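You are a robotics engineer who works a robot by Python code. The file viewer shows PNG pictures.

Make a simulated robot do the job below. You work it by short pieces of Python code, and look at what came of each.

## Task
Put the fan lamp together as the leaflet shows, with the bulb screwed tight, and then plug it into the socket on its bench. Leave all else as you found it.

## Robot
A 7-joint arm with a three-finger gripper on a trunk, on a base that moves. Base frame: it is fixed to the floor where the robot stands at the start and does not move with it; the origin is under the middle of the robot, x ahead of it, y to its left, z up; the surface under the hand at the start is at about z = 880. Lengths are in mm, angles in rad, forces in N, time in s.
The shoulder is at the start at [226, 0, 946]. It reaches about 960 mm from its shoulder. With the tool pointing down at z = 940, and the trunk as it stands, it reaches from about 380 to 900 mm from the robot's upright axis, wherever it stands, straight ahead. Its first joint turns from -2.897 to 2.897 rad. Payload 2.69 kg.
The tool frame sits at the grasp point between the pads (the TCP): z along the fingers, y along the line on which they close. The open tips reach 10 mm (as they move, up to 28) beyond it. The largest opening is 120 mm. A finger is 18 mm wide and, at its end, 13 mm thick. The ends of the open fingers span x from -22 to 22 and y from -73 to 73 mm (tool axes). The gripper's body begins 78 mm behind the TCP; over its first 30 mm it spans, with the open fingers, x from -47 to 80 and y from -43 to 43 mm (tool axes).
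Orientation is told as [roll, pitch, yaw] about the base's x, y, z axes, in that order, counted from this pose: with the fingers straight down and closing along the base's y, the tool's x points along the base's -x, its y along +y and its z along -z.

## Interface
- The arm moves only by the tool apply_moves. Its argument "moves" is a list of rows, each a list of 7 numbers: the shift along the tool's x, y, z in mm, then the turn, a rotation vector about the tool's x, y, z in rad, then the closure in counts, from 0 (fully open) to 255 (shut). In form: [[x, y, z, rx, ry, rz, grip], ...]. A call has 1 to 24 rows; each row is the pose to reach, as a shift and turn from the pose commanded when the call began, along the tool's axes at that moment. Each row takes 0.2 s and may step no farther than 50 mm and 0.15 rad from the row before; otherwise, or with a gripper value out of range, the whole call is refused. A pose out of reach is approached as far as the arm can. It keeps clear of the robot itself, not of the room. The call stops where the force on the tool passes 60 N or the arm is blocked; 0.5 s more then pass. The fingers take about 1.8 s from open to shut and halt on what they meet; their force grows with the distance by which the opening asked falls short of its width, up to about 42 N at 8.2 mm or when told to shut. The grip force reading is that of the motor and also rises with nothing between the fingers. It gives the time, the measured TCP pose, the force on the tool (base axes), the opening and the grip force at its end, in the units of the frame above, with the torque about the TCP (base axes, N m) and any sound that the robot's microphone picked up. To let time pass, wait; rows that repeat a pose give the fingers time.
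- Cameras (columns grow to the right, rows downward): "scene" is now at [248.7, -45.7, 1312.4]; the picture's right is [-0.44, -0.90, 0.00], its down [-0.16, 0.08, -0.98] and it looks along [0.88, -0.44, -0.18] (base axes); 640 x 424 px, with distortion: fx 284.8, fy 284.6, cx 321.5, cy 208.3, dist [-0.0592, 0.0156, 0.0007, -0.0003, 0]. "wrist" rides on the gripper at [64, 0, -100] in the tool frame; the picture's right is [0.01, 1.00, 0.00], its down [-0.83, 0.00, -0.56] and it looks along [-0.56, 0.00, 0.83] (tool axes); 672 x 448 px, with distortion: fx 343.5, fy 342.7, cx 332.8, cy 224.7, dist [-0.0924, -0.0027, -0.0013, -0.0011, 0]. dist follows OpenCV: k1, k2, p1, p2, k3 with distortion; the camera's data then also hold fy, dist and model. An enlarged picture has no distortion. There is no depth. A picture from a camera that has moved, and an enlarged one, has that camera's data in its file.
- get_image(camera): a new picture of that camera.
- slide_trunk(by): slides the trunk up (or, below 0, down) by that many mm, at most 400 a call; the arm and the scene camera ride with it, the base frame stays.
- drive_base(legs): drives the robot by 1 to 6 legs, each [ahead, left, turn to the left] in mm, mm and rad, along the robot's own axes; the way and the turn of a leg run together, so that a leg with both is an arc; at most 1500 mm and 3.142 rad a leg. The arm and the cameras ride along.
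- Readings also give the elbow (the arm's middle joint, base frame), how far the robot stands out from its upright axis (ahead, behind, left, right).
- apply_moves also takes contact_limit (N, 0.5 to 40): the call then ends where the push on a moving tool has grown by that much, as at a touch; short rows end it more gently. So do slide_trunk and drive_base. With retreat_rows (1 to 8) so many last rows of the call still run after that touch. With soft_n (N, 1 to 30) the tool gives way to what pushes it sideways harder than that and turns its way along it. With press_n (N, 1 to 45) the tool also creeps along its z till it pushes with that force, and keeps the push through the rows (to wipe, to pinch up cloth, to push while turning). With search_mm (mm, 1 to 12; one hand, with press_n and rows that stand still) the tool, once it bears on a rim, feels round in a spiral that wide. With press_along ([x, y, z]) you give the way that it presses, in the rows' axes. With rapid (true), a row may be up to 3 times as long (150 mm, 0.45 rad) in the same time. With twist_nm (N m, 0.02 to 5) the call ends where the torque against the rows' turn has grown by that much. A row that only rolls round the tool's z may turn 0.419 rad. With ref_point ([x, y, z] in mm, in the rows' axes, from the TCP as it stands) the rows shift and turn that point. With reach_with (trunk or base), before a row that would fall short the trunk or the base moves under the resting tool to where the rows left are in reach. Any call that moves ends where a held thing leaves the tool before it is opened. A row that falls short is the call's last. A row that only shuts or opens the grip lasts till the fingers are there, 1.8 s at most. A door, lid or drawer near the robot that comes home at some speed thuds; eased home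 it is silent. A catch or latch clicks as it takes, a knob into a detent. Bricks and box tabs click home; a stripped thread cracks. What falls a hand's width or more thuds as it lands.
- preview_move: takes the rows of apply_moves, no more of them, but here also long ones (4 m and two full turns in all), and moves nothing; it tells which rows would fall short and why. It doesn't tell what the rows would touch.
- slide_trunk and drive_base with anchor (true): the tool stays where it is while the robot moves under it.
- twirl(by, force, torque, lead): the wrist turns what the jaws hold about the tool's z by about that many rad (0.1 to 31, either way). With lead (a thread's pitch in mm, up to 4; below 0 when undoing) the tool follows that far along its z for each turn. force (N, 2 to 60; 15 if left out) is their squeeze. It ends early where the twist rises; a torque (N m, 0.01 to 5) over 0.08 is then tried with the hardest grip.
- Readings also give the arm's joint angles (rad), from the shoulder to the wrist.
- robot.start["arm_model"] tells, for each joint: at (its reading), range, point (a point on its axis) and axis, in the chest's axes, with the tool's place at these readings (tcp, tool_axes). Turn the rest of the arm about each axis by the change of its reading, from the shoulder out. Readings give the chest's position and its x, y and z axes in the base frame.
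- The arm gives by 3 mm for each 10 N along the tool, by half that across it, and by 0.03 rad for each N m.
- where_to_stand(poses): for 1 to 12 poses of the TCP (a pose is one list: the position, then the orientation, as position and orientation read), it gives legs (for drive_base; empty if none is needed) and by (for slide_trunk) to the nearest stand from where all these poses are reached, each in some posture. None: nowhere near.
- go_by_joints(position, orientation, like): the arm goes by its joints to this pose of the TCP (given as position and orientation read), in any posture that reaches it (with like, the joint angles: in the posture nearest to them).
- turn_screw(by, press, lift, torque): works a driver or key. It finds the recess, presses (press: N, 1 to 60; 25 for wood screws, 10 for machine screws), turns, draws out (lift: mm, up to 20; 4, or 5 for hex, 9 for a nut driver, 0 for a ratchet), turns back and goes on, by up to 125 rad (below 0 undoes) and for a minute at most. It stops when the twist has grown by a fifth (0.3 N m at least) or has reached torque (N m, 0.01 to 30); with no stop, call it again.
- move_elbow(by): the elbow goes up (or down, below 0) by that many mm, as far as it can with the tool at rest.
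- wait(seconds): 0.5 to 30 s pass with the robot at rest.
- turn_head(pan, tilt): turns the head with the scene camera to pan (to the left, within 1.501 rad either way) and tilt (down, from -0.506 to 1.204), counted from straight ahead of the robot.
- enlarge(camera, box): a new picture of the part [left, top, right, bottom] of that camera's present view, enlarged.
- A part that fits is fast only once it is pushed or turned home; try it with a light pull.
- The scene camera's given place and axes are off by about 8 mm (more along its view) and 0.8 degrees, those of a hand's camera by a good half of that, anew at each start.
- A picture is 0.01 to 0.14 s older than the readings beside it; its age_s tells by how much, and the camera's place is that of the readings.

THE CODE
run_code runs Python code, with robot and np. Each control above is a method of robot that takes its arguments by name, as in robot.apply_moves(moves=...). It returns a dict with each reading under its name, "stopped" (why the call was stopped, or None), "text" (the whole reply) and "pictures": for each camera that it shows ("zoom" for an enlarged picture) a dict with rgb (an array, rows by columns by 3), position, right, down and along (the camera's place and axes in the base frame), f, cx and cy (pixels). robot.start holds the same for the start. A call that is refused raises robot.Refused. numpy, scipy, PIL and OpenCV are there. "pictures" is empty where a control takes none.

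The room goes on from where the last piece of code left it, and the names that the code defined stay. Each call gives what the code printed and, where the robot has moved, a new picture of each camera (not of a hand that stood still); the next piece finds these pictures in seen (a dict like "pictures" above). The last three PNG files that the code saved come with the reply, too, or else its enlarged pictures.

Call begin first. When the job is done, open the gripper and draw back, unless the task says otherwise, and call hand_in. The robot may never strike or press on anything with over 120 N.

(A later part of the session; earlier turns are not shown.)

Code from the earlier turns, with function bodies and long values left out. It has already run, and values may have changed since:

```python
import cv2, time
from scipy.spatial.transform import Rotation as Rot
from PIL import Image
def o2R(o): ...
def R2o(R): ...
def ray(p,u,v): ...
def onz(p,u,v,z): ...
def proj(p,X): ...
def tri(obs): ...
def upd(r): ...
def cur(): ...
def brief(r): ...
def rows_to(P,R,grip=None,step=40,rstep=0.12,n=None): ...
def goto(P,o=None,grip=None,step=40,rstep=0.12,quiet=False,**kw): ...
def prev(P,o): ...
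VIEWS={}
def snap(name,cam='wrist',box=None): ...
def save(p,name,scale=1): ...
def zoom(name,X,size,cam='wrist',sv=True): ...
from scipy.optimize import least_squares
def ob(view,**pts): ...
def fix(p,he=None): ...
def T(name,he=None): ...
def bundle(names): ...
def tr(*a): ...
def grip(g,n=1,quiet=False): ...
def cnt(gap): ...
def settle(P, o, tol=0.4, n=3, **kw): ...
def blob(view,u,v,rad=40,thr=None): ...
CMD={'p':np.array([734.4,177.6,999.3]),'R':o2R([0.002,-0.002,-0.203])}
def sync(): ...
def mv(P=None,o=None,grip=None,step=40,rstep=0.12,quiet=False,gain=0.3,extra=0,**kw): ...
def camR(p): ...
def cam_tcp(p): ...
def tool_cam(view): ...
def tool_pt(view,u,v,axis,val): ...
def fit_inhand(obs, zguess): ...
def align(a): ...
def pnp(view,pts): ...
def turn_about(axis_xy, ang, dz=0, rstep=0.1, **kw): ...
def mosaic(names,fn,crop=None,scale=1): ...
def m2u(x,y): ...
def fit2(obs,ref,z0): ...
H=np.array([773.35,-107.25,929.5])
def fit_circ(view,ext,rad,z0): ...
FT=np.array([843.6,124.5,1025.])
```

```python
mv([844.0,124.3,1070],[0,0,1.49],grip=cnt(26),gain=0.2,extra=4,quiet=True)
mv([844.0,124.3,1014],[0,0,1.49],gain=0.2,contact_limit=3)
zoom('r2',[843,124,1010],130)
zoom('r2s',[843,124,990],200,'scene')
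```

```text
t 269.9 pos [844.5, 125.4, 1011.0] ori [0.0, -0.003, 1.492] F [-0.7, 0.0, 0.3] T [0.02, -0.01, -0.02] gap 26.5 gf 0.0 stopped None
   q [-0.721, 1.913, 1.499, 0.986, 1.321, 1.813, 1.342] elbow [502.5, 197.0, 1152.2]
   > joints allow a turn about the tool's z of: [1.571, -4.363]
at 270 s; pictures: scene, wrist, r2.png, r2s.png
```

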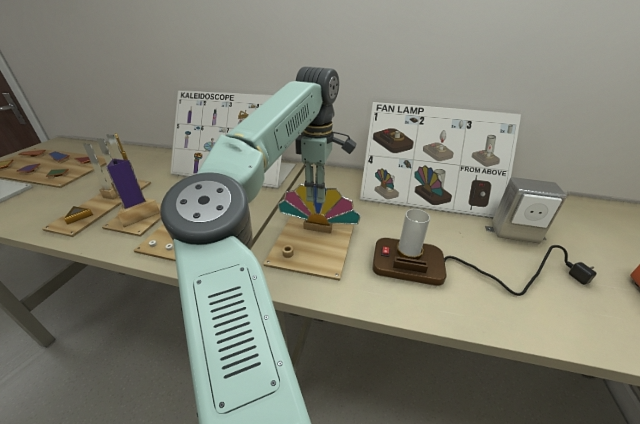

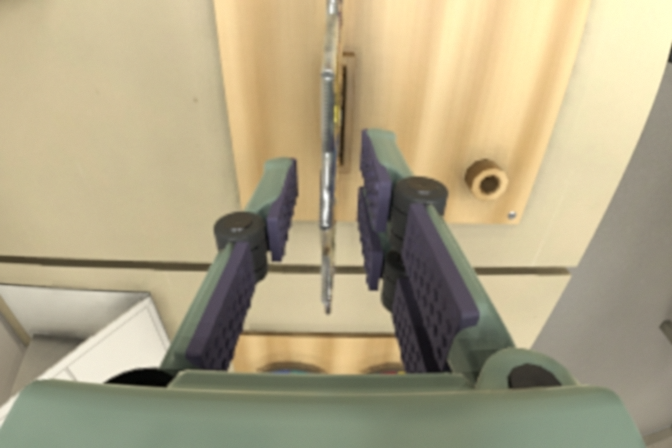

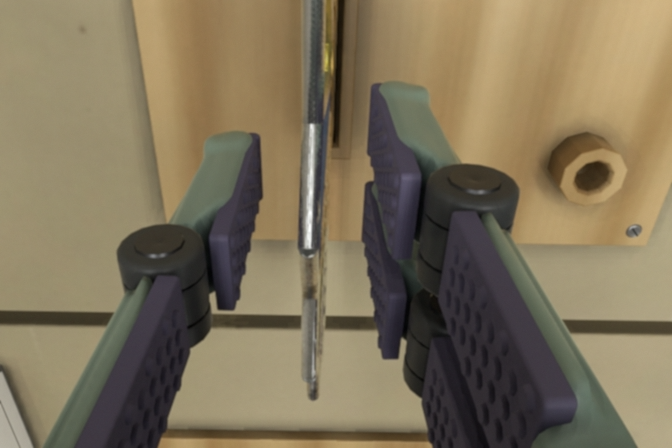

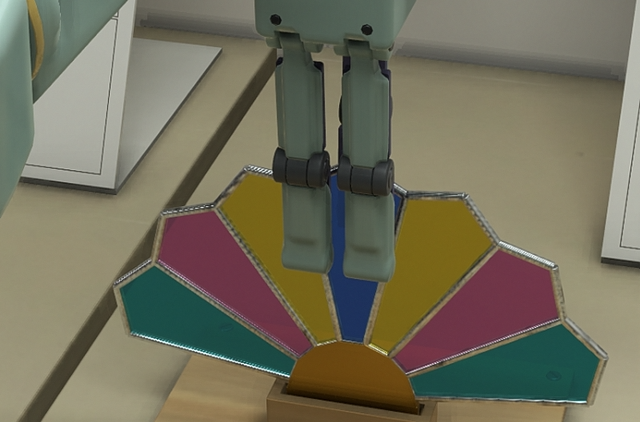

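```python
mv(grip=cnt(9),gain=0,quiet=True)
mv(grip=cnt(0.5),gain=0,extra=3)
r=mv(CMD['p']+[0,0,25],gain=0.1,contact_limit=7)
if not r['stopped']: mv(CMD['p']+[0,0,35],gain=0.1,extra=3)
zoom('r3',CMD['p']+[0,0,-60],200)
zoom('r3s',CMD['p']+[0,0,-60],260,'scene')
```

```text
t 272.1 pos [843.6, 124.4, 1012.5] ori [0.01, -0.001, 1.491] F [-3.4, -0.1, 0.0] T [0.05, 0.33, -0.03] gap 4.2 gf 39.7 stopped None
   q [-0.717, 1.911, 1.501, 0.979, 1.319, 1.826, 1.346] elbow [505.4, 194.2, 1155.9]
   > mean force: [-2.3, 0.29, -0.08]
   > joints allow a turn about the tool's z of: [1.571, -4.363]
t 273.6 pos [844.4, 125.6, 1037.1] ori [-0.001, -0.002, 1.493] F [-0.5, 0.3, -2.8] T [0.0, 0.0, 0.02] gap 4.2 gf 40.1 stopped None
   q [-0.7, 1.944, 1.489, 0.929, 1.314, 1.852, 1.368] elbow [504.2, 190.7, 1163.2]
   > joints allow a turn about the tool's z of: [1.571, -4.363]
t 274.6 pos [845.0, 124.6, 1073.0] ori [0.003, -0.003, 1.492] F [-0.2, -0.3, -2.3] T [0.04, 0.01, -0.01] gap 4.2 gf 39.9 stopped None
   q [-0.639, 1.99, 1.491, 0.801, 1.312, 1.915, 1.426] elbow [509.6, 166.5, 1178.6]
   > mean force: [-0.28, 0.25, -1.41]
   > joints allow a turn about the tool's z of: [1.571, -4.363]
at 275 s; pictures: scene, wrist, r3.png, r3s.png
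```

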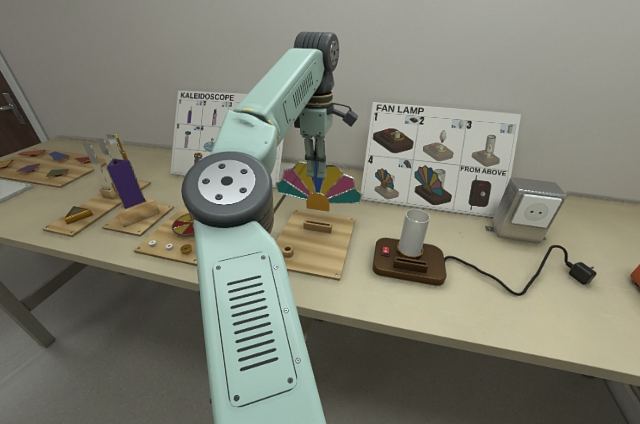

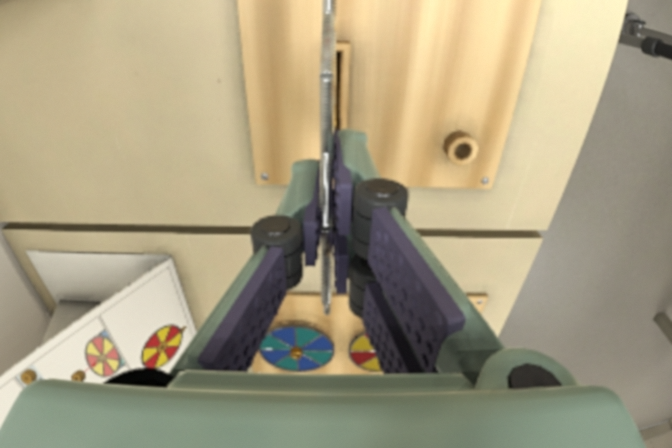

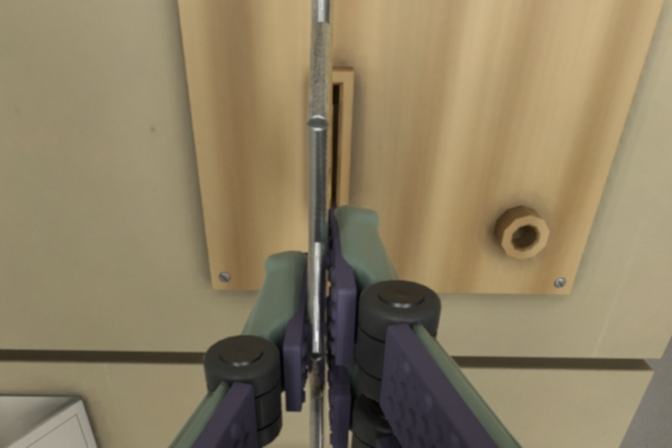

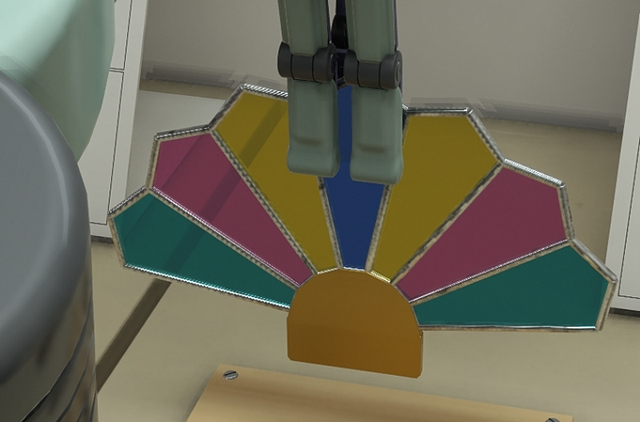

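```python
SL=np.array([721.0,-102.8,924.])
mv([715,124,1080],[0,0,1.491],gain=0.3,quiet=True,step=30)
mv([708,-101.7,1080],[0,0,1.491],gain=0.3,quiet=True,step=30)
mv([721,-102.8,1072],[0,0,1.491],gain=0.2,quiet=True,step=15)
mv([721,-102.8,1058],[0,0,1.491],gain=0.2,contact_limit=3)
zoom('t0',SL,110)
zoom('t0s',SL+[0,0,10],110,'scene')
```

```text
t 280.1 pos [721.0, -102.8, 1057.6] ori [-0.001, 0.004, 1.491] F [-0.6, -0.6, -2.1] T [-0.01, -0.02, 0.01] gap 4.2 gf 40.2 stopped None
   q [-0.66, 2.042, 1.353, 1.524, 1.096, 1.784, 0.681] elbow [495.6, 168.2, 1199.4]
   > joints allow a turn about the tool's z of: [2.269, -3.665]
at 280 s; pictures: scene, wrist, t0.png, t0s.png
```

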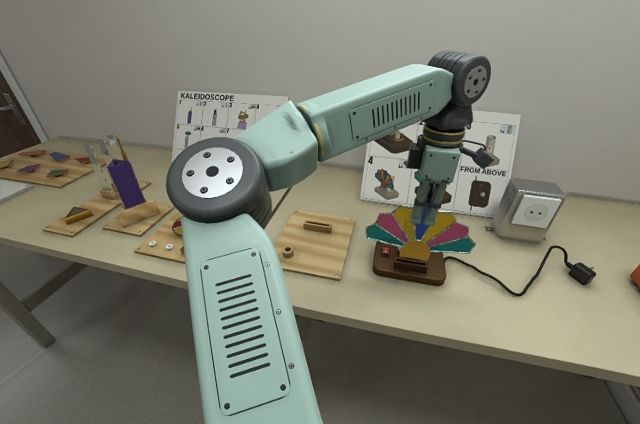

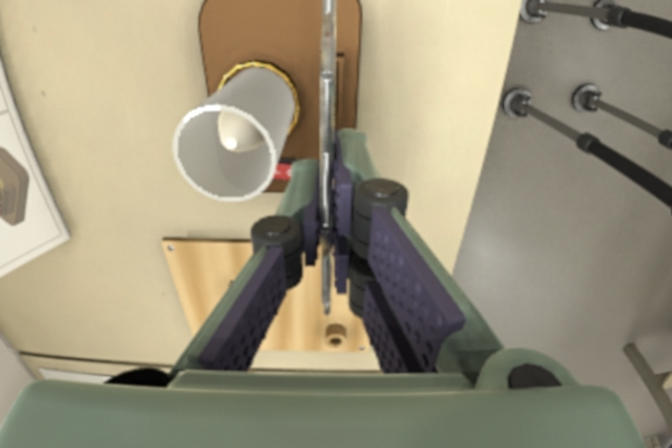

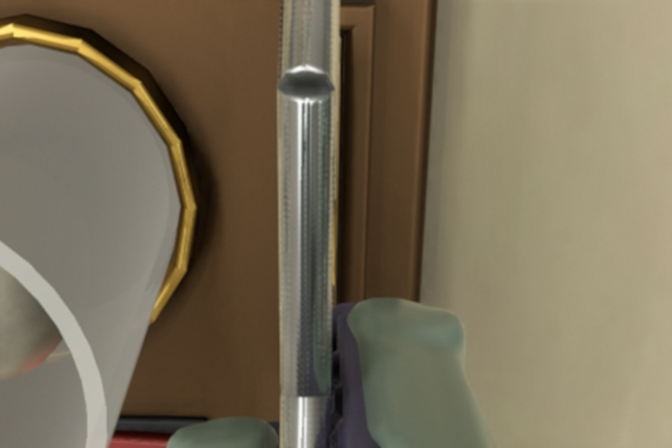

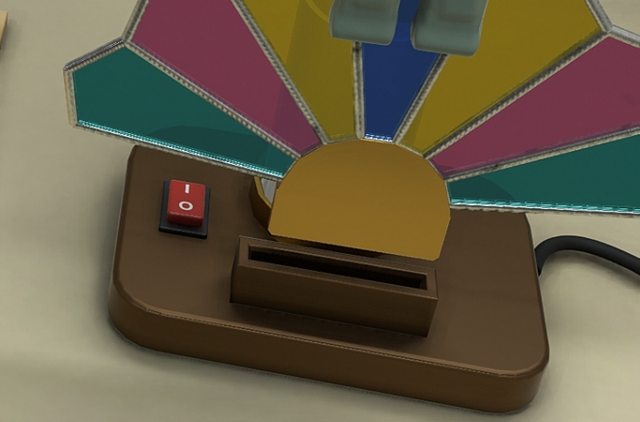

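```python
for u,v in ((353,27),(346,280),(374,8),(365,295)): print(tool_pt('t0',u,v,2,133))
print('tab face',tool_pt('t0',336,250,2,90),tool_pt('t0',336,250,2,120))
print('fan edge',tool_pt('t0',306,82,2,-2),tool_pt('t0',305,398,2,-2))
mv(CMD['p']+[0.3,3.8,-6],gain=0,contact_limit=3)
zoom('t1',SL,110)
zoom('t1s',SL+[0,0,10],110,'scene')
```

```text
[ 29.456   5.823 133.   ]
[-11.465   5.656 133.   ]
[ 32.271   9.113 133.   ]
[-14.106   9.123 133.   ]
tab face [ 5.901  3.297 90.   ] [ -2.543   3.629 120.   ]
fan edge [43.585 -0.083 -2.   ] [19.919  0.004 -2.   ]
t 280.9 pos [721.2, -99.4, 1051.8] ori [-0.001, 0.004, 1.491] F [-0.4, 0.5, -2.0] T [0.07, -0.01, 0.0] gap 4.2 gf 39.8 stopped None
   q [-0.67, 2.033, 1.356, 1.538, 1.103, 1.775, 0.682] elbow [498.5, 170.5, 1196.1]
   > joints allow a turn about the tool's z of: [2.269, -3.665]
at 281 s; pictures: scene, wrist, t1.png, t1s.png
```

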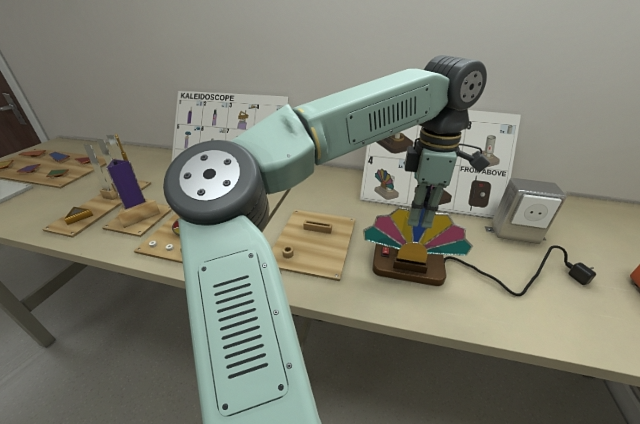

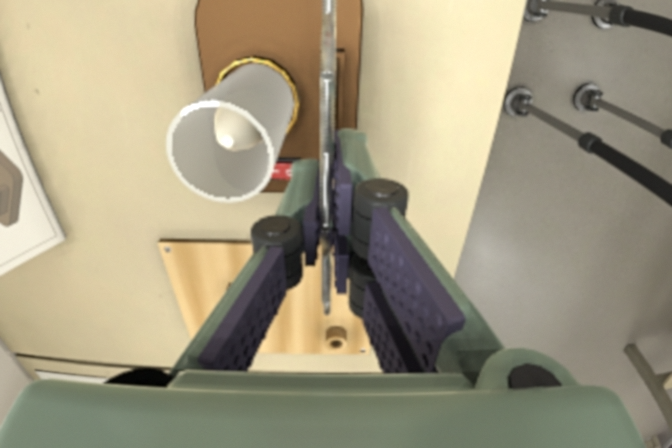

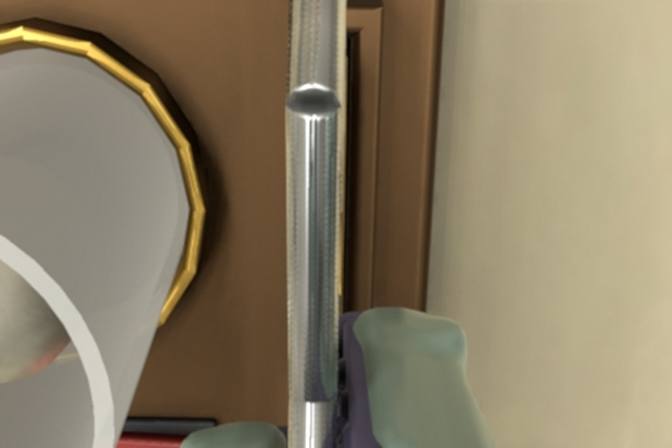

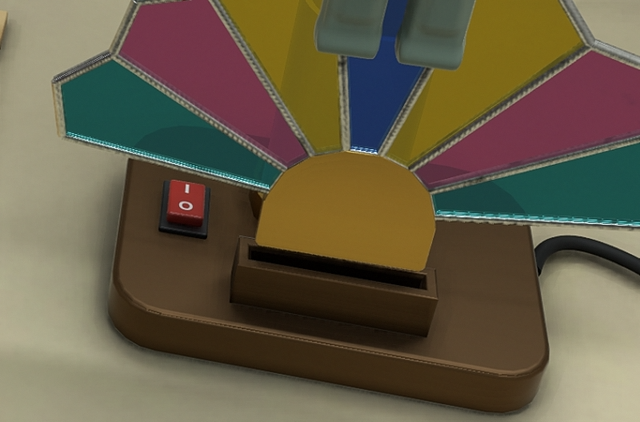

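```python
mv(CMD['p']+[-1.2,0.8,0],gain=0,quiet=True)
r=mv(CMD['p']+[0,0,-30],gain=0,contact_limit=3.5,step=1.5)
r=upd(robot.wait(seconds=0.8));brief(r)
zoom('t2',SL,110)
zoom('t2s',SL+[0,0,10],110,'scene')
```

```text
t 285.2 pos [719.8, -99.0, 1030.5] ori [0.001, 0.011, 1.492] F [-1.3, -0.9, -2.2] T [-0.13, -0.01, 0.03] gap 4.2 gf 39.5 stopped stopped in row 17: the force on the tool changed by as much as was asked; the commanded pose now lies on the row's line, as far along as the tool got
   q [-0.686, 2.005, 1.37, 1.585, 1.121, 1.74, 0.667] elbow [498.0, 180.5, 1188.4]
   > joints allow a turn about the tool's z of: [2.443, -3.665]
   > stopped in row 17: the force on the tool changed by as much as was asked; the commanded pose now lies on the row's line, as far along as the tool got
t 286.0 pos [719.8, -98.7, 1030.6] ori [0.001, 0.012, 1.49] F [-0.2, -2.5, -2.7] T [-0.2, 0.04, 0.01] gap 4.2 gf 39.9 stopped None
   q [-0.688, 2.004, 1.368, 1.587, 1.121, 1.738, 0.667] elbow [498.9, 179.8, 1191.0]
   > mean force: [-0.23, -2.26, -2.8]
at 286 s; pictures: scene, wrist, t2.png, t2s.png
```

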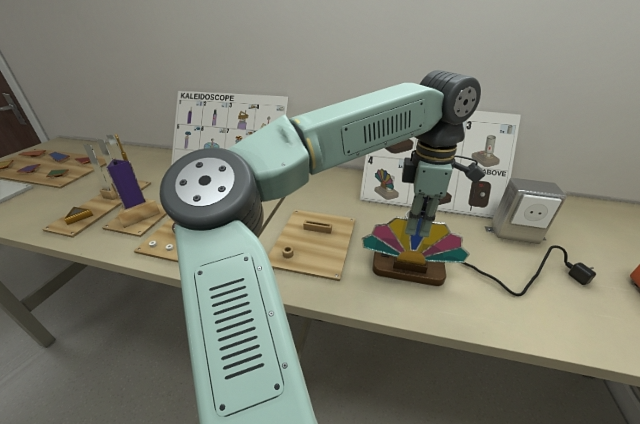

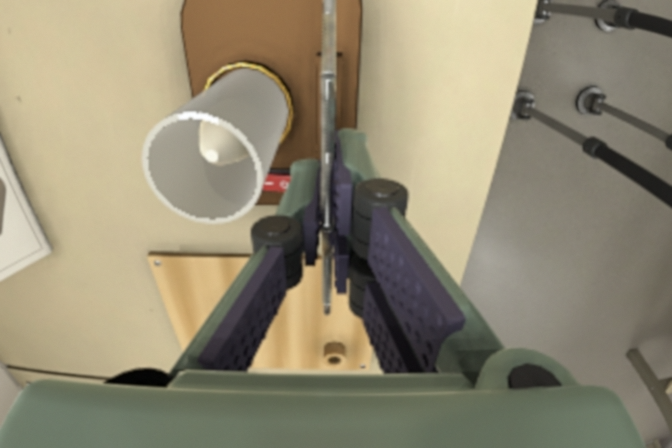

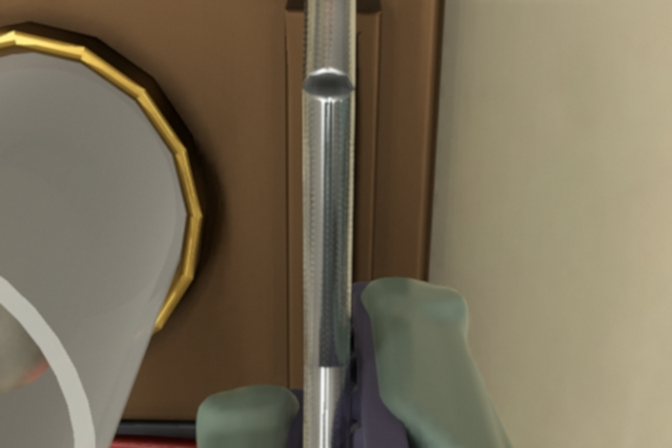

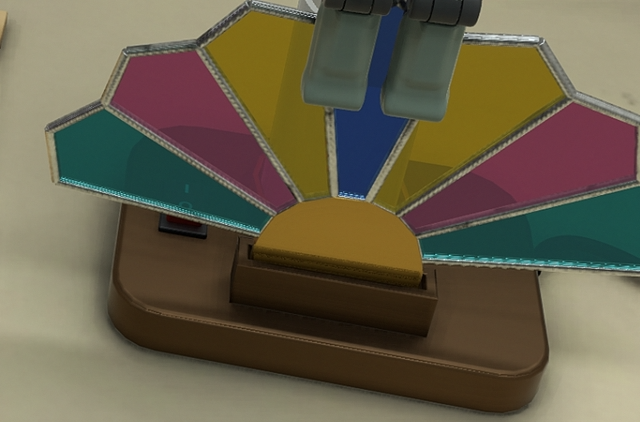

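```python
mv(CMD['p']+[0,-1.0,0],gain=0,extra=3)
r=mv(CMD['p']+[0,0,-12],gain=0,contact_limit=8,step=0.8)
r=upd(robot.wait(seconds=0.8));brief(r)
zoom('t3s',SL+[0,0,10],110,'scene')
```

```text
t 286.9 pos [719.9, -99.0, 1030.6] ori [0.001, 0.011, 1.492] F [-0.5, -1.4, -3.1] T [-0.14, 0.06, 0.01] gap 4.2 gf 40.3 stopped None
   q [-0.686, 2.005, 1.37, 1.585, 1.121, 1.74, 0.667] elbow [498.3, 178.5, 1187.4]
   > mean force: [0.02, -1.53, -2.89]
   > joints allow a turn about the tool's z of: [2.443, -3.665]
t 289.8 pos [719.6, -100.4, 1025.9] ori [-0.003, 0.004, 1.493] F [0.6, -1.3, 0.8] T [0.02, -0.03, -0.02] gap 4.2 gf 40.6 stopped stopped in row 12: the force on the tool changed by as much as was asked; the commanded pose now lies on the row's line, as far along as the tool got
   q [-0.684, 2.002, 1.377, 1.593, 1.127, 1.733, 0.661] elbow [498.2, 176.9, 1187.9]
   > joints allow a turn about the tool's z of: [2.443, -3.665]
   > stopped in row 12: the force on the tool changed by as much as was asked; the commanded pose now lies on the row's line, as far along as the tool got
t 290.6 pos [719.5, -100.0, 1026.0] ori [0.0, 0.007, 1.491] F [-0.1, -2.3, 0.4] T [-0.1, -0.07, -0.04] gap 4.2 gf 40.3 stopped None
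   q [-0.688, 2.0, 1.375, 1.595, 1.127, 1.731, 0.663] elbow [499.0, 180.4, 1187.1]
   > mean force: [0.19, -1.01, 0.28]
at 291 s; pictures: scene, wrist, t3s.png
```

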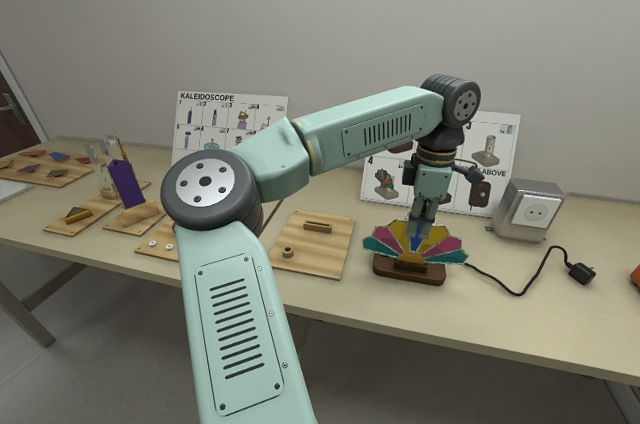

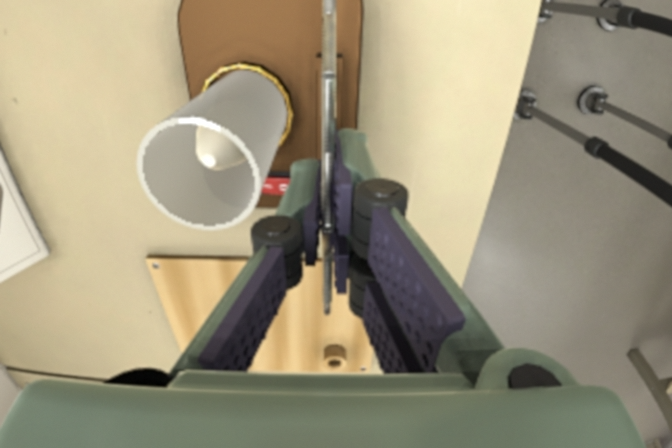

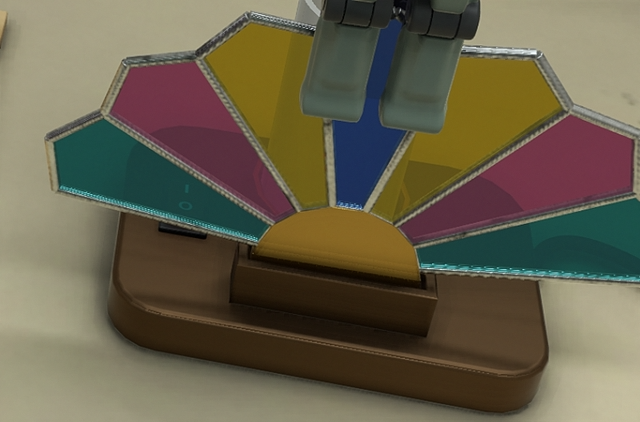

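```python
r=mv(CMD['p']+[0,0,-8],gain=0,contact_limit=12,step=0.8)
mv(grip=cnt(15),gain=0,extra=2)
zoom('t4',SL+[10,0,80],130)
r=mv(CMD['p']+[0,0,50],gain=0.2,contact_limit=4)
mv(CMD['p']+[0,0,40],gain=0.2)
zoom('t5s',SL+[0,0,50],270,'scene');zoom('t5',SL+[20,0,40],260)
```

```text
t 293.1 pos [720.0, -100.4, 1025.9] ori [0.001, 0.003, 1.492] F [-0.1, -1.0, 0.8] T [0.02, -0.03, 0.03] gap 4.2 gf 39.9 stopped stopped in row 10: the force on the tool changed by as much as was asked; the commanded pose now lies on the row's line, as far along as the tool got
   q [-0.684, 2.0, 1.377, 1.592, 1.129, 1.733, 0.661] elbow [501.2, 178.8, 1187.8]
   > joints allow a turn about the tool's z of: [2.443, -3.665]
   > stopped in row 10: the force on the tool changed by as much as was asked; the commanded pose now lies on the row's line, as far along as the tool got
t 294.0 pos [719.8, -99.0, 1024.8] ori [0.001, 0.003, 1.492] F [0.2, 0.0, -0.1] T [-0.01, -0.02, -0.02] gap 15.0 gf 0.0 stopped None
   q [-0.684, 2.0, 1.379, 1.593, 1.129, 1.733, 0.661] elbow [501.2, 178.8, 1187.8]
   > mean force: [0.15, -0.19, 0.09]
   > joints allow a turn about the tool's z of: [2.443, -3.665]
t 296.5 pos [719.3, -99.4, 1075.8] ori [0.001, 0.003, 1.49] F [0.3, -0.3, -0.1] T [0.01, -0.03, 0.0] gap 15.0 gf 0.0 stopped None
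   q [-0.66, 2.059, 1.332, 1.496, 1.084, 1.813, 0.693] elbow [495.2, 164.4, 1207.5]
   > joints allow a turn about the tool's z of: [2.269, -3.665]
t 297.5 pos [719.9, -99.0, 1114.6] ori [0.001, 0.003, 1.49] F [-0.2, 0.4, -0.1] T [-0.04, -0.01, 0.0] gap 15.0 gf 0.1 stopped None
   q [-0.632, 2.107, 1.306, 1.401, 1.058, 1.881, 0.724] elbow [491.7, 156.1, 1222.0]
   > joints allow a turn about the tool's z of: [2.269, -3.665]
at 297 s; pictures: scene, wrist, t4.png, t5s.png, t5.png
```

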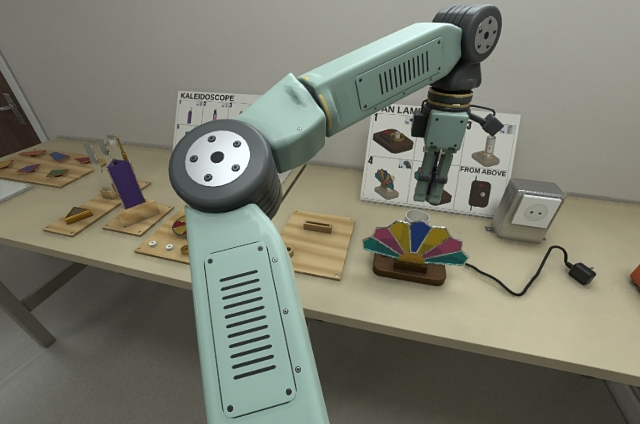

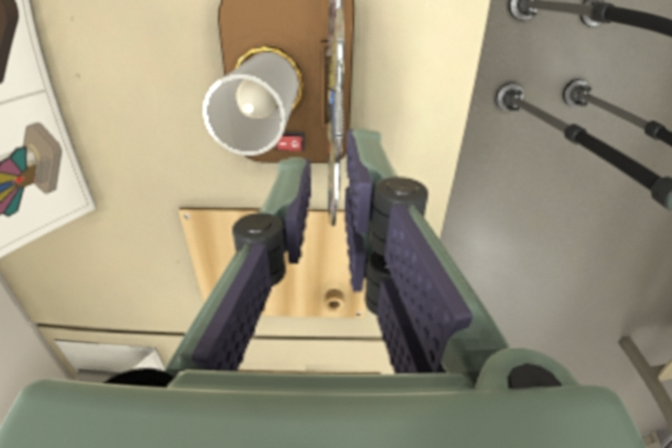

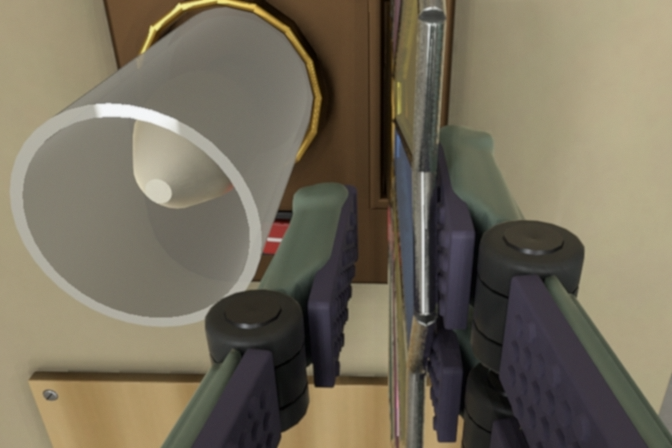

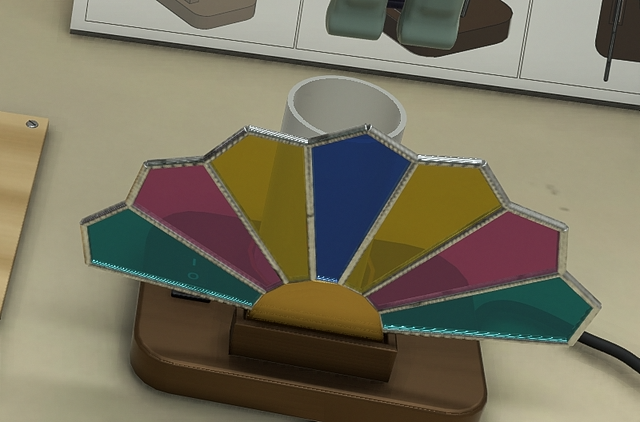

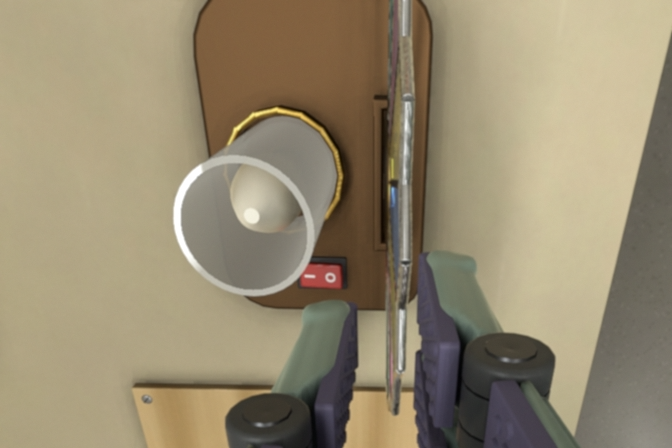

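```python
print(tool_pt('t5',406,262,2,75),tool_pt('t5',378,175,2,190))
mv([690,-150,1130],[0,0,0.8],gain=0.3,quiet=True)
r=upd(robot.turn_head(pan=-1.2,tilt=1.0));save(snap('u0','scene'),'u0.png')
r=upd(robot.turn_head(pan=-0.7,tilt=0.6));save(snap('u1','scene'),'u1.png')
zoom('u2',[800,-480,910],330,'scene')
print(r['text'])
```

```text
[ 0.26   6.024 75.   ] [  4.262  -5.556 190.   ]
t: 302.4
position: [689.7, -150.2, 1130.5]
orientation: [0.0, -0.005, 0.802]
force: [-0.1, 0.9, 0.0]
ft_torque: [0.01, 0.01, -0.03]
finger_gap: 15.0
grasp_force: 0.0
joint angles: [-0.52, 2.068, 1.206, 1.426, 1.094, 1.96, 1.248]
elbow: [512.9, 123.9, 1216.3]
trunk travel left (down, up): [-608.0, 5.0]
robot x, y, heading: [-3.1, 1.3, 0.005]
stands out: [738.0, 306.0, 306.0, 306.0]
chest position: [125.9, 0.5, 1030.0]
chest axes: [[1.0, 0.0, 0.0], [0.0, 1.0, 0.0], [0.0, 0.0, 1.0]]
head pan, tilt: [-0.702, 0.6]
at 302 s; pictures: scene, wrist, u0.png, u1.png, u2.png
```

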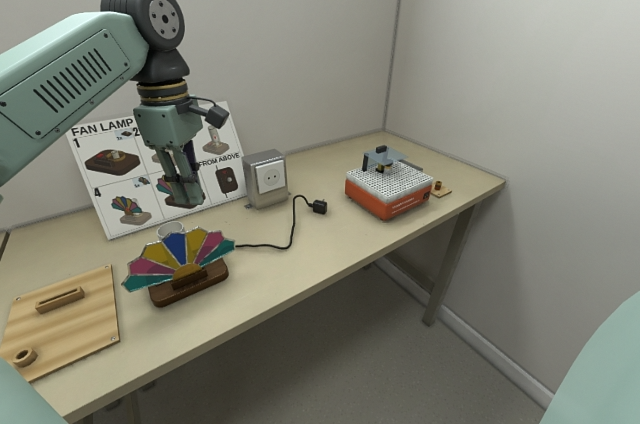

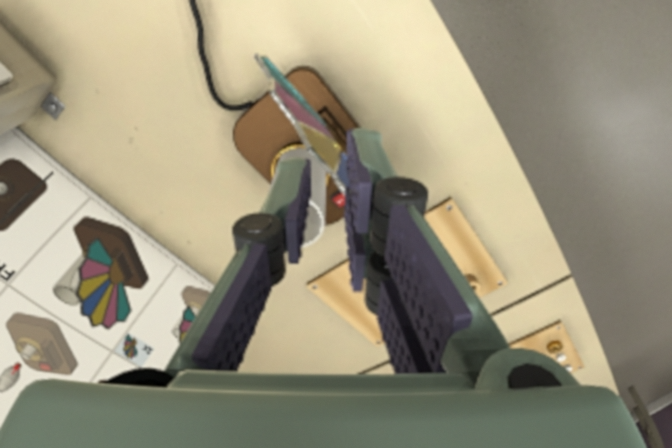

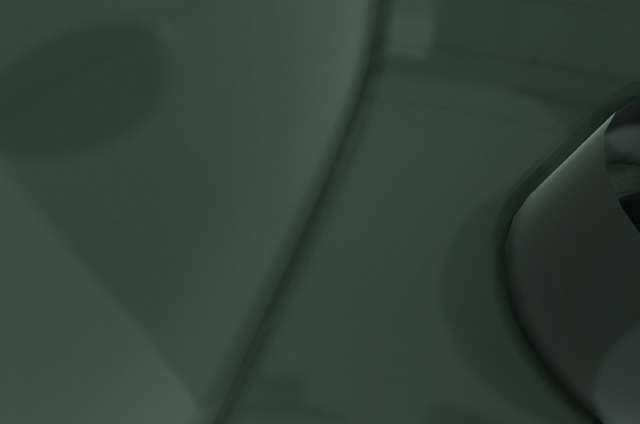

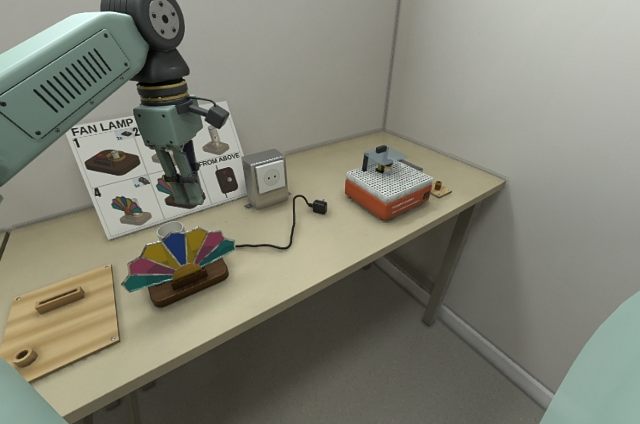

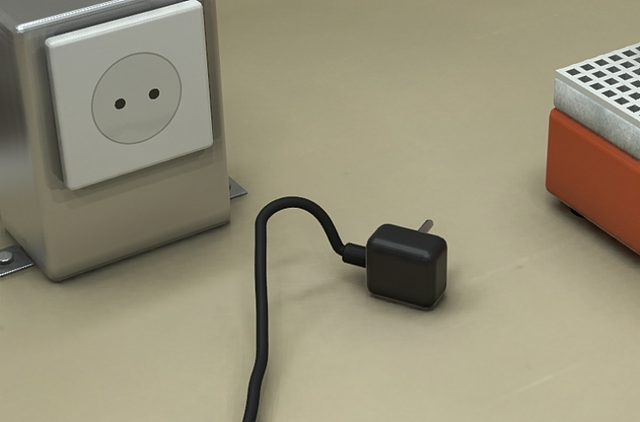

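```python
c=VIEWS['u1']
print('table corner',onz(c,507,181,880),'wall foot',onz(c,541,405,0),'leg',onz(c,428,322,0),'plug',onz(c,319,207,895),'orange',onz(c,346,194,885),onz(c,386,222,885))
prev([690,-400,1090],[0,0,-0.3])
mv([690,-300,1130],[0,0,0.2],grip=0,gain=0.3,quiet=True)
mv([690,-420,1080],[0,0,-0.2],gain=0.3,extra=2)
snap('v0');zoom('v0p',[760,-500,895],130);zoom('v0s',[875,-424,960],170)
```

```text
table corner [  467.902 -1121.892   880.   ] wall foot [   -8.514 -1095.672     0.   ] leg [  545.989 -1078.961     0.   ] plug [ 753.01  -494.886  895.   ] orange [ 765.656 -616.154  885.   ] [ 589.821 -597.565  885.   ]
every row is in reach
t 305.6 pos [691.2, -419.0, 1079.5] ori [-0.001, 0.002, -0.198] F [-0.4, 0.2, -0.5] T [0.01, 0.0, 0.02] gap 119.8 gf 0.0 stopped None
   q [0.284, 1.976, 1.426, 0.82, 1.356, 1.944, 2.164] elbow [531.5, -125.7, 1175.8]
   > mean force: [0.59, -0.53, -0.32]
   > joints allow a turn about the tool's z of: [0.698, -5.236]
at 306 s; pictures: scene, wrist, v0p.png, v0s.png
```

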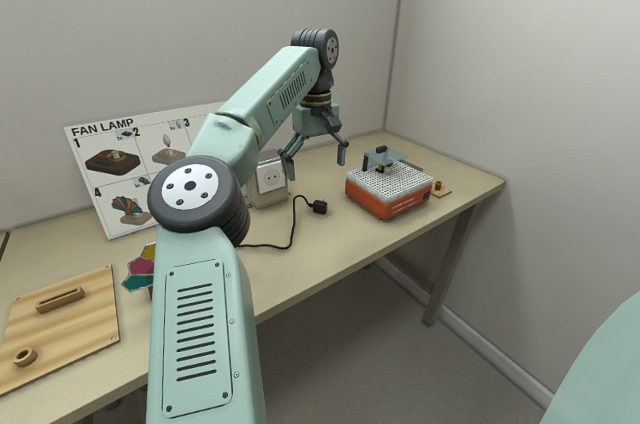

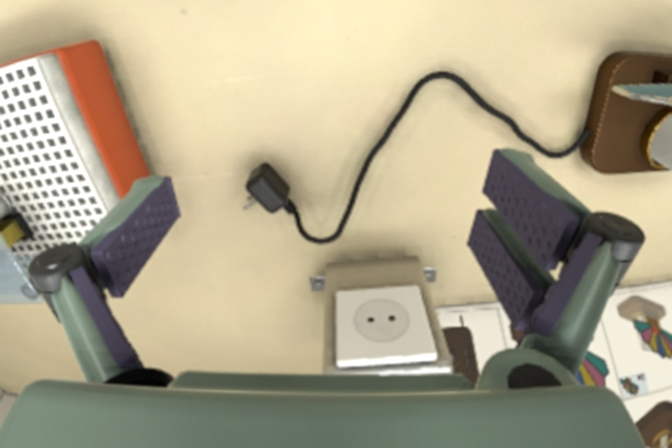

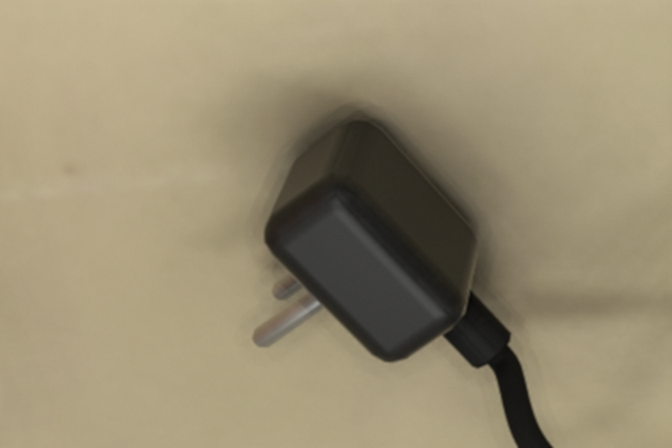

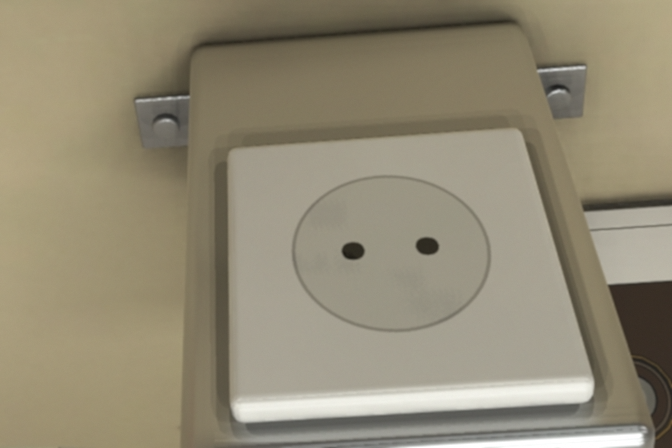

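```python
PL=np.array([757,-497,898.]);SK=np.array([875,-424,960.])
mv([700,-440,1000],[0,-0.5,-0.2],gain=0.3,extra=2)
zoom('v1s',SK,170);zoom('v1p',PL,110)
mv([700,-470,1030],[0,-0.1,0.45],gain=0.3,extra=2)
zoom('v2p',PL,110)
```

```text
t 307.4 pos [698.8, -439.1, 1000.3] ori [-0.004, -0.496, -0.202] F [0.3, -0.8, 0.4] T [0.02, 0.0, 0.02] gap 119.8 gf 0.0 stopped None
   q [0.07, 1.911, 1.48, 1.48, 1.726, 1.58, 1.789] elbow [560.6, -58.8, 1157.1]
   > mean force: [-0.26, -0.1, 0.17]
   > joints allow a turn about the tool's z of: [1.222, -4.887]
t 309.2 pos [700.3, -470.6, 1029.2] ori [0.002, -0.103, 0.453] F [-0.2, -0.4, -0.1] T [-0.04, 0.0, 0.01] gap 119.8 gf 0.0 stopped None
   q [0.443, 1.904, 1.497, 0.705, 1.511, 1.878, 1.538] elbow [516.2, -176.3, 1152.1]
   > mean force: [-0.21, 0.27, 0.02]
   > joints allow a turn about the tool's z of: [1.396, -4.538]
at 309 s; pictures: scene, wrist, v1s.png, v1p.png, v2p.png
```

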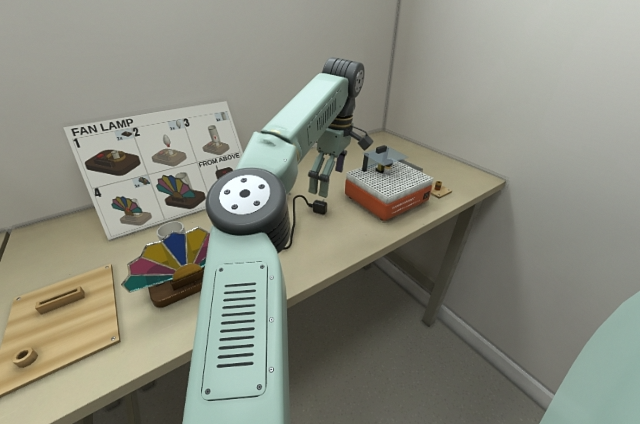

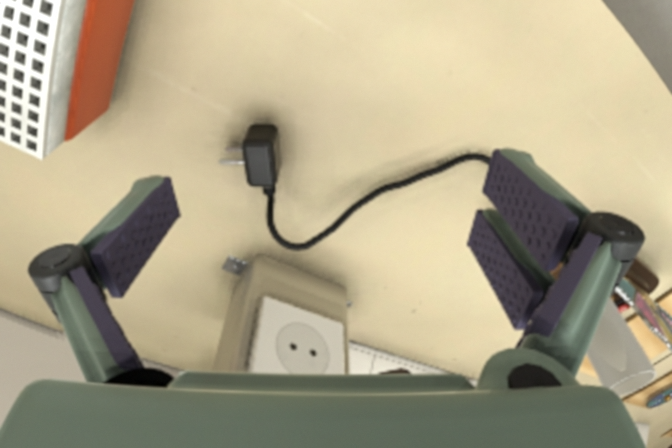

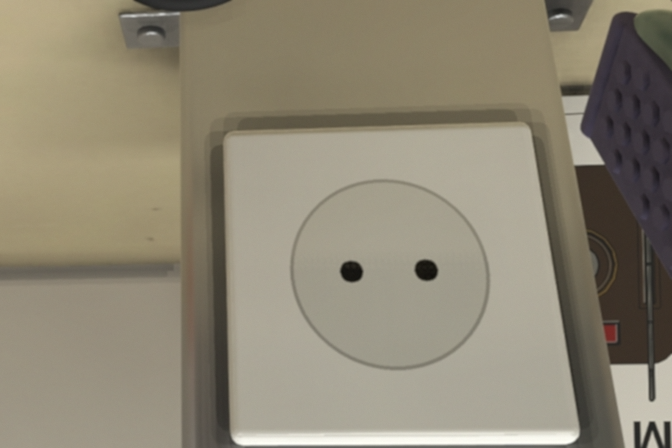

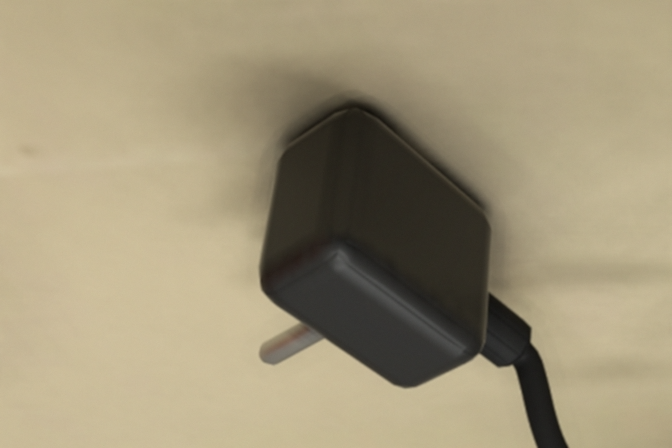

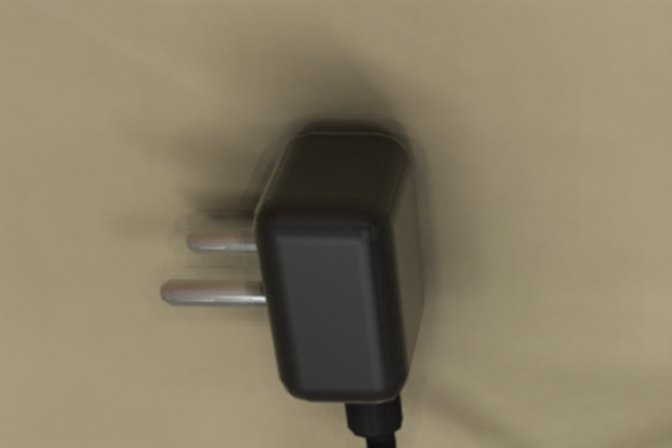

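```python
zoom('v2s',SK,150)
print('pin top',tr(('v0p',259,341),('v1p',266,357),('v2p',166,292)))
print('pin low',tr(('v0p',279,292),('v2p',192,241)))
print('relief end',tr(('v0p',496,352),('v1p',517,350),('v2p',375,428)))
def outline(view,thr=75,k=61):
    g=cv2.cvtColor(VIEWS[view]['rgb'],cv2.COLOR_RGB2GRAY)
    rgb=VIEWS[view]['rgb'].astype(int)
    m=((g<thr)|((rgb[...,2]>rgb[...,0]-8)&(g<110))).astype(np.uint8)
    m=cv2.morphologyEx(m,cv2.MORPH_CLOSE,np.ones((7,7),np.uint8))
    m=cv2.morphologyEx(m,cv2.MORPH_OPEN,cv2.getStructuringElement(cv2.MORPH_ELLIPSE,(k,k)))
    cs,_=cv2.findContours(m,cv2.RETR_EXTERNAL,cv2.CHAIN_APPROX_NONE)
    return max(cs,key=cv2.contourArea)[:,0].astype(float)
SPH=np.array([[np.cos(a)*np.cos(b),np.sin(a)*np.cos(b),np.sin(b)] for a in np.linspace(0,2*np.pi,16,endpoint=False) for b in np.linspace(-1.57,1.57,9)])
COR=np.array([[i,j,k] for i in(-1,1) for j in(-1,1) for k in(-1,1)])
def boxpts(C,R,dims,rad): return C+((COR*(np.array(dims)/2-rad))[:,None]+rad*SPH[None]).reshape(-1,3)@R.T
DIRS=np.c_[np.cos(np.linspace(0,2*np.pi,48,endpoint=False)),np.sin(np.linspace(0,2*np.pi,48,endpoint=False))]
OL={v:outline(v) for v in('v0p','v1p','v2p')}
def res(x):
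    pts=boxpts(x[:3],Rot.from_euler('z',x[3]).as_matrix(),x[4:7],x[7]);out=[]
    for i,v in enumerate(OL):
        out+=list(((proj(fix(v),pts)+x[8+2*i:10+2*i])@DIRS.T).max(0)-(OL[v]@DIRS.T).max(0))
    return np.r_[np.array(out)/2,x[8:]/4]
s=least_squares(res,[757,-497,898,-1.13,25,40,36,4,0,0,0,0,0,0],loss='soft_l1');print(s.x,np.std(s.fun)*2)
ims=[]
for i,v in enumerate(OL):
    im=VIEWS[v]['rgb'].copy();x=s.x
    h=cv2.convexHull((proj(fix(v),boxpts(x[:3],Rot.from_euler('z',x[3]).as_matrix(),x[4:7],x[7]))+x[8+2*i:10+2*i]).astype(np.int32))
    cv2.polylines(im,[h],True,(255,0,0),1);cv2.polylines(im,[OL[v].astype(np.int32)],True,(0,255,0),1);ims.append(im[80:,150:550])
Image.fromarray(np.hstack(ims)).save('m1.png')
```

```text
pin top (array([ 777.538, -517.995,  909.812]), [0.06, 0.35, 0.33])
pin low (array([ 777.855, -518.337,  889.589]), [0.26, 0.26])
relief end (array([ 794.462, -475.049,  900.364]), [0.65, 0.83, 0.8])
[ 765.998 -491.956  898.244   -1.109   24.72    43.756   39.02     8.887
    2.091   -3.247    4.65     1.459   -0.253   -6.324] 4.286581059280545
at 309 s; pictures: v2s.png, m1.png
```

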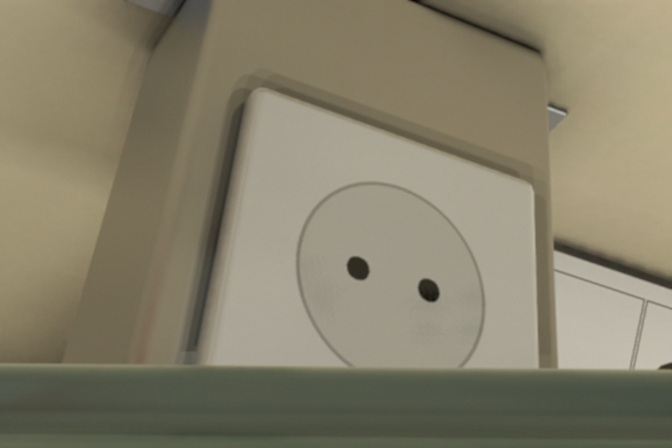

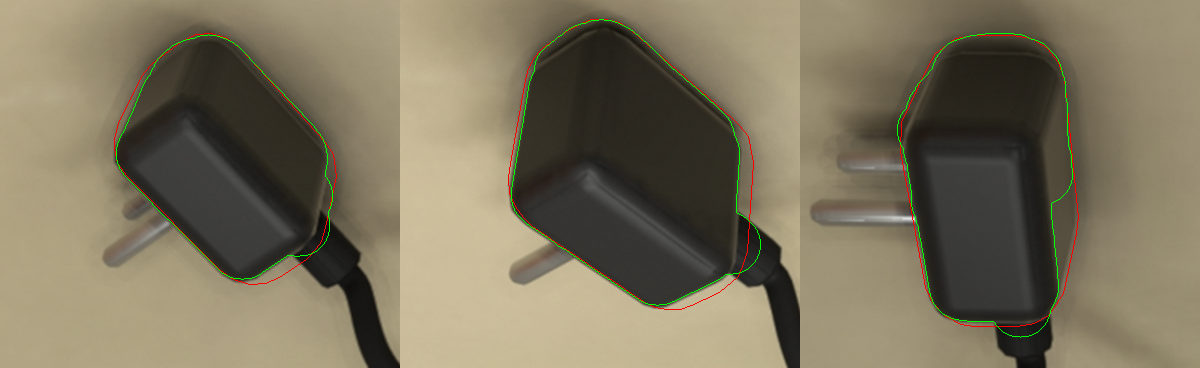

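```python
OL={'v0p':np.array([(358,120),(372,122),(470,232),(476,248),(468,300),(460,320),(405,357),(392,361),(378,357),(272,255),(264,238),(268,222),(298,160),(340,126)],float),
'v1p':np.array([(355,106),(368,112),(484,212),(490,228),(486,325),(482,350),(470,362),(412,387),(398,386),(268,300),(260,282),(264,240),(280,156),(292,142)],float),
'v2p':np.array([(312,131),(385,133),(402,142),(411,160),(424,290),(422,315),(406,385),(398,398),(385,402),(300,400),(285,392),(279,378),(254,225),(257,205),(290,143)],float)}
s=least_squares(res,[765,-492,898,-1.13,25,40,36,4,0,0,0,0,0,0],loss='soft_l1');print(s.x,np.std(s.fun)*2)
PB=s.x.copy()
hR=tr(('v0s',353,251),('v1s',351.5,271),('v2s',358,268));hL=tr(('v0s',427,246),('v1s',426.5,270),('v2s',429,290));print(hR,hL)
cBR=tr(('v0s',229,150),('v1s',225,133),('v2s',257,89));cBL=tr(('v0s',521,129),('v1s',530,124),('v2s',534,185));print(cBR,cBL)
cTR=tr(('v0s',231,404),('v1s',231,434));cTL=tr(('v0s',593,382),('v1s',579,432));print(cTR,cTL)
d=cBL[0]-cBR[0];print('yaw',np.arctan2(-d[0],d[1]));d=cTL[0]-cTR[0];print('yaw',np.arctan2(-d[0],d[1]))
print('box feet',tr(('v0s',165,127),('v1s',151,36)),tr(('v0s',559,97),('v1s',562,16)))
print('box bottom',onz(fix('v0s'),192,46,880),onz(fix('v0s'),515,20,880))
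```

```text
[ 764.791 -492.016  900.587   -1.121   22.366   38.04    34.615    5.161
    0.852   -1.885    2.7     -0.688   -0.302   -1.115] 1.1289628830419791
(array([ 871.82 , -416.352,  977.835]), [0.37, 0.42, 0.68]) (array([ 873.195, -397.939,  977.928]), [0.41, 0.52, 0.82])
(array([ 870.413, -447.288,  938.32 ]), [0.14, 0.14, 0.19]) (array([ 877.435, -366.694,  937.776]), [0.61, 0.86, 1.2])
(array([ 872.675, -447.886, 1016.884]), [0.17, 0.17]) (array([ 879.118, -366.987, 1017.022]), [0.29, 0.29])
yaw -0.08690449371238104
yaw -0.07946700021639581
box feet (array([ 908.542, -475.396,  884.086]), [0.09, 0.09]) (array([ 919.905, -343.961,  882.983]), [0.09, 0.09])
box bottom [ 878.833 -460.444  880.   ] [ 886.963 -356.382  880.   ]
at 309 s; pictures: none, as the robot has not moved
```

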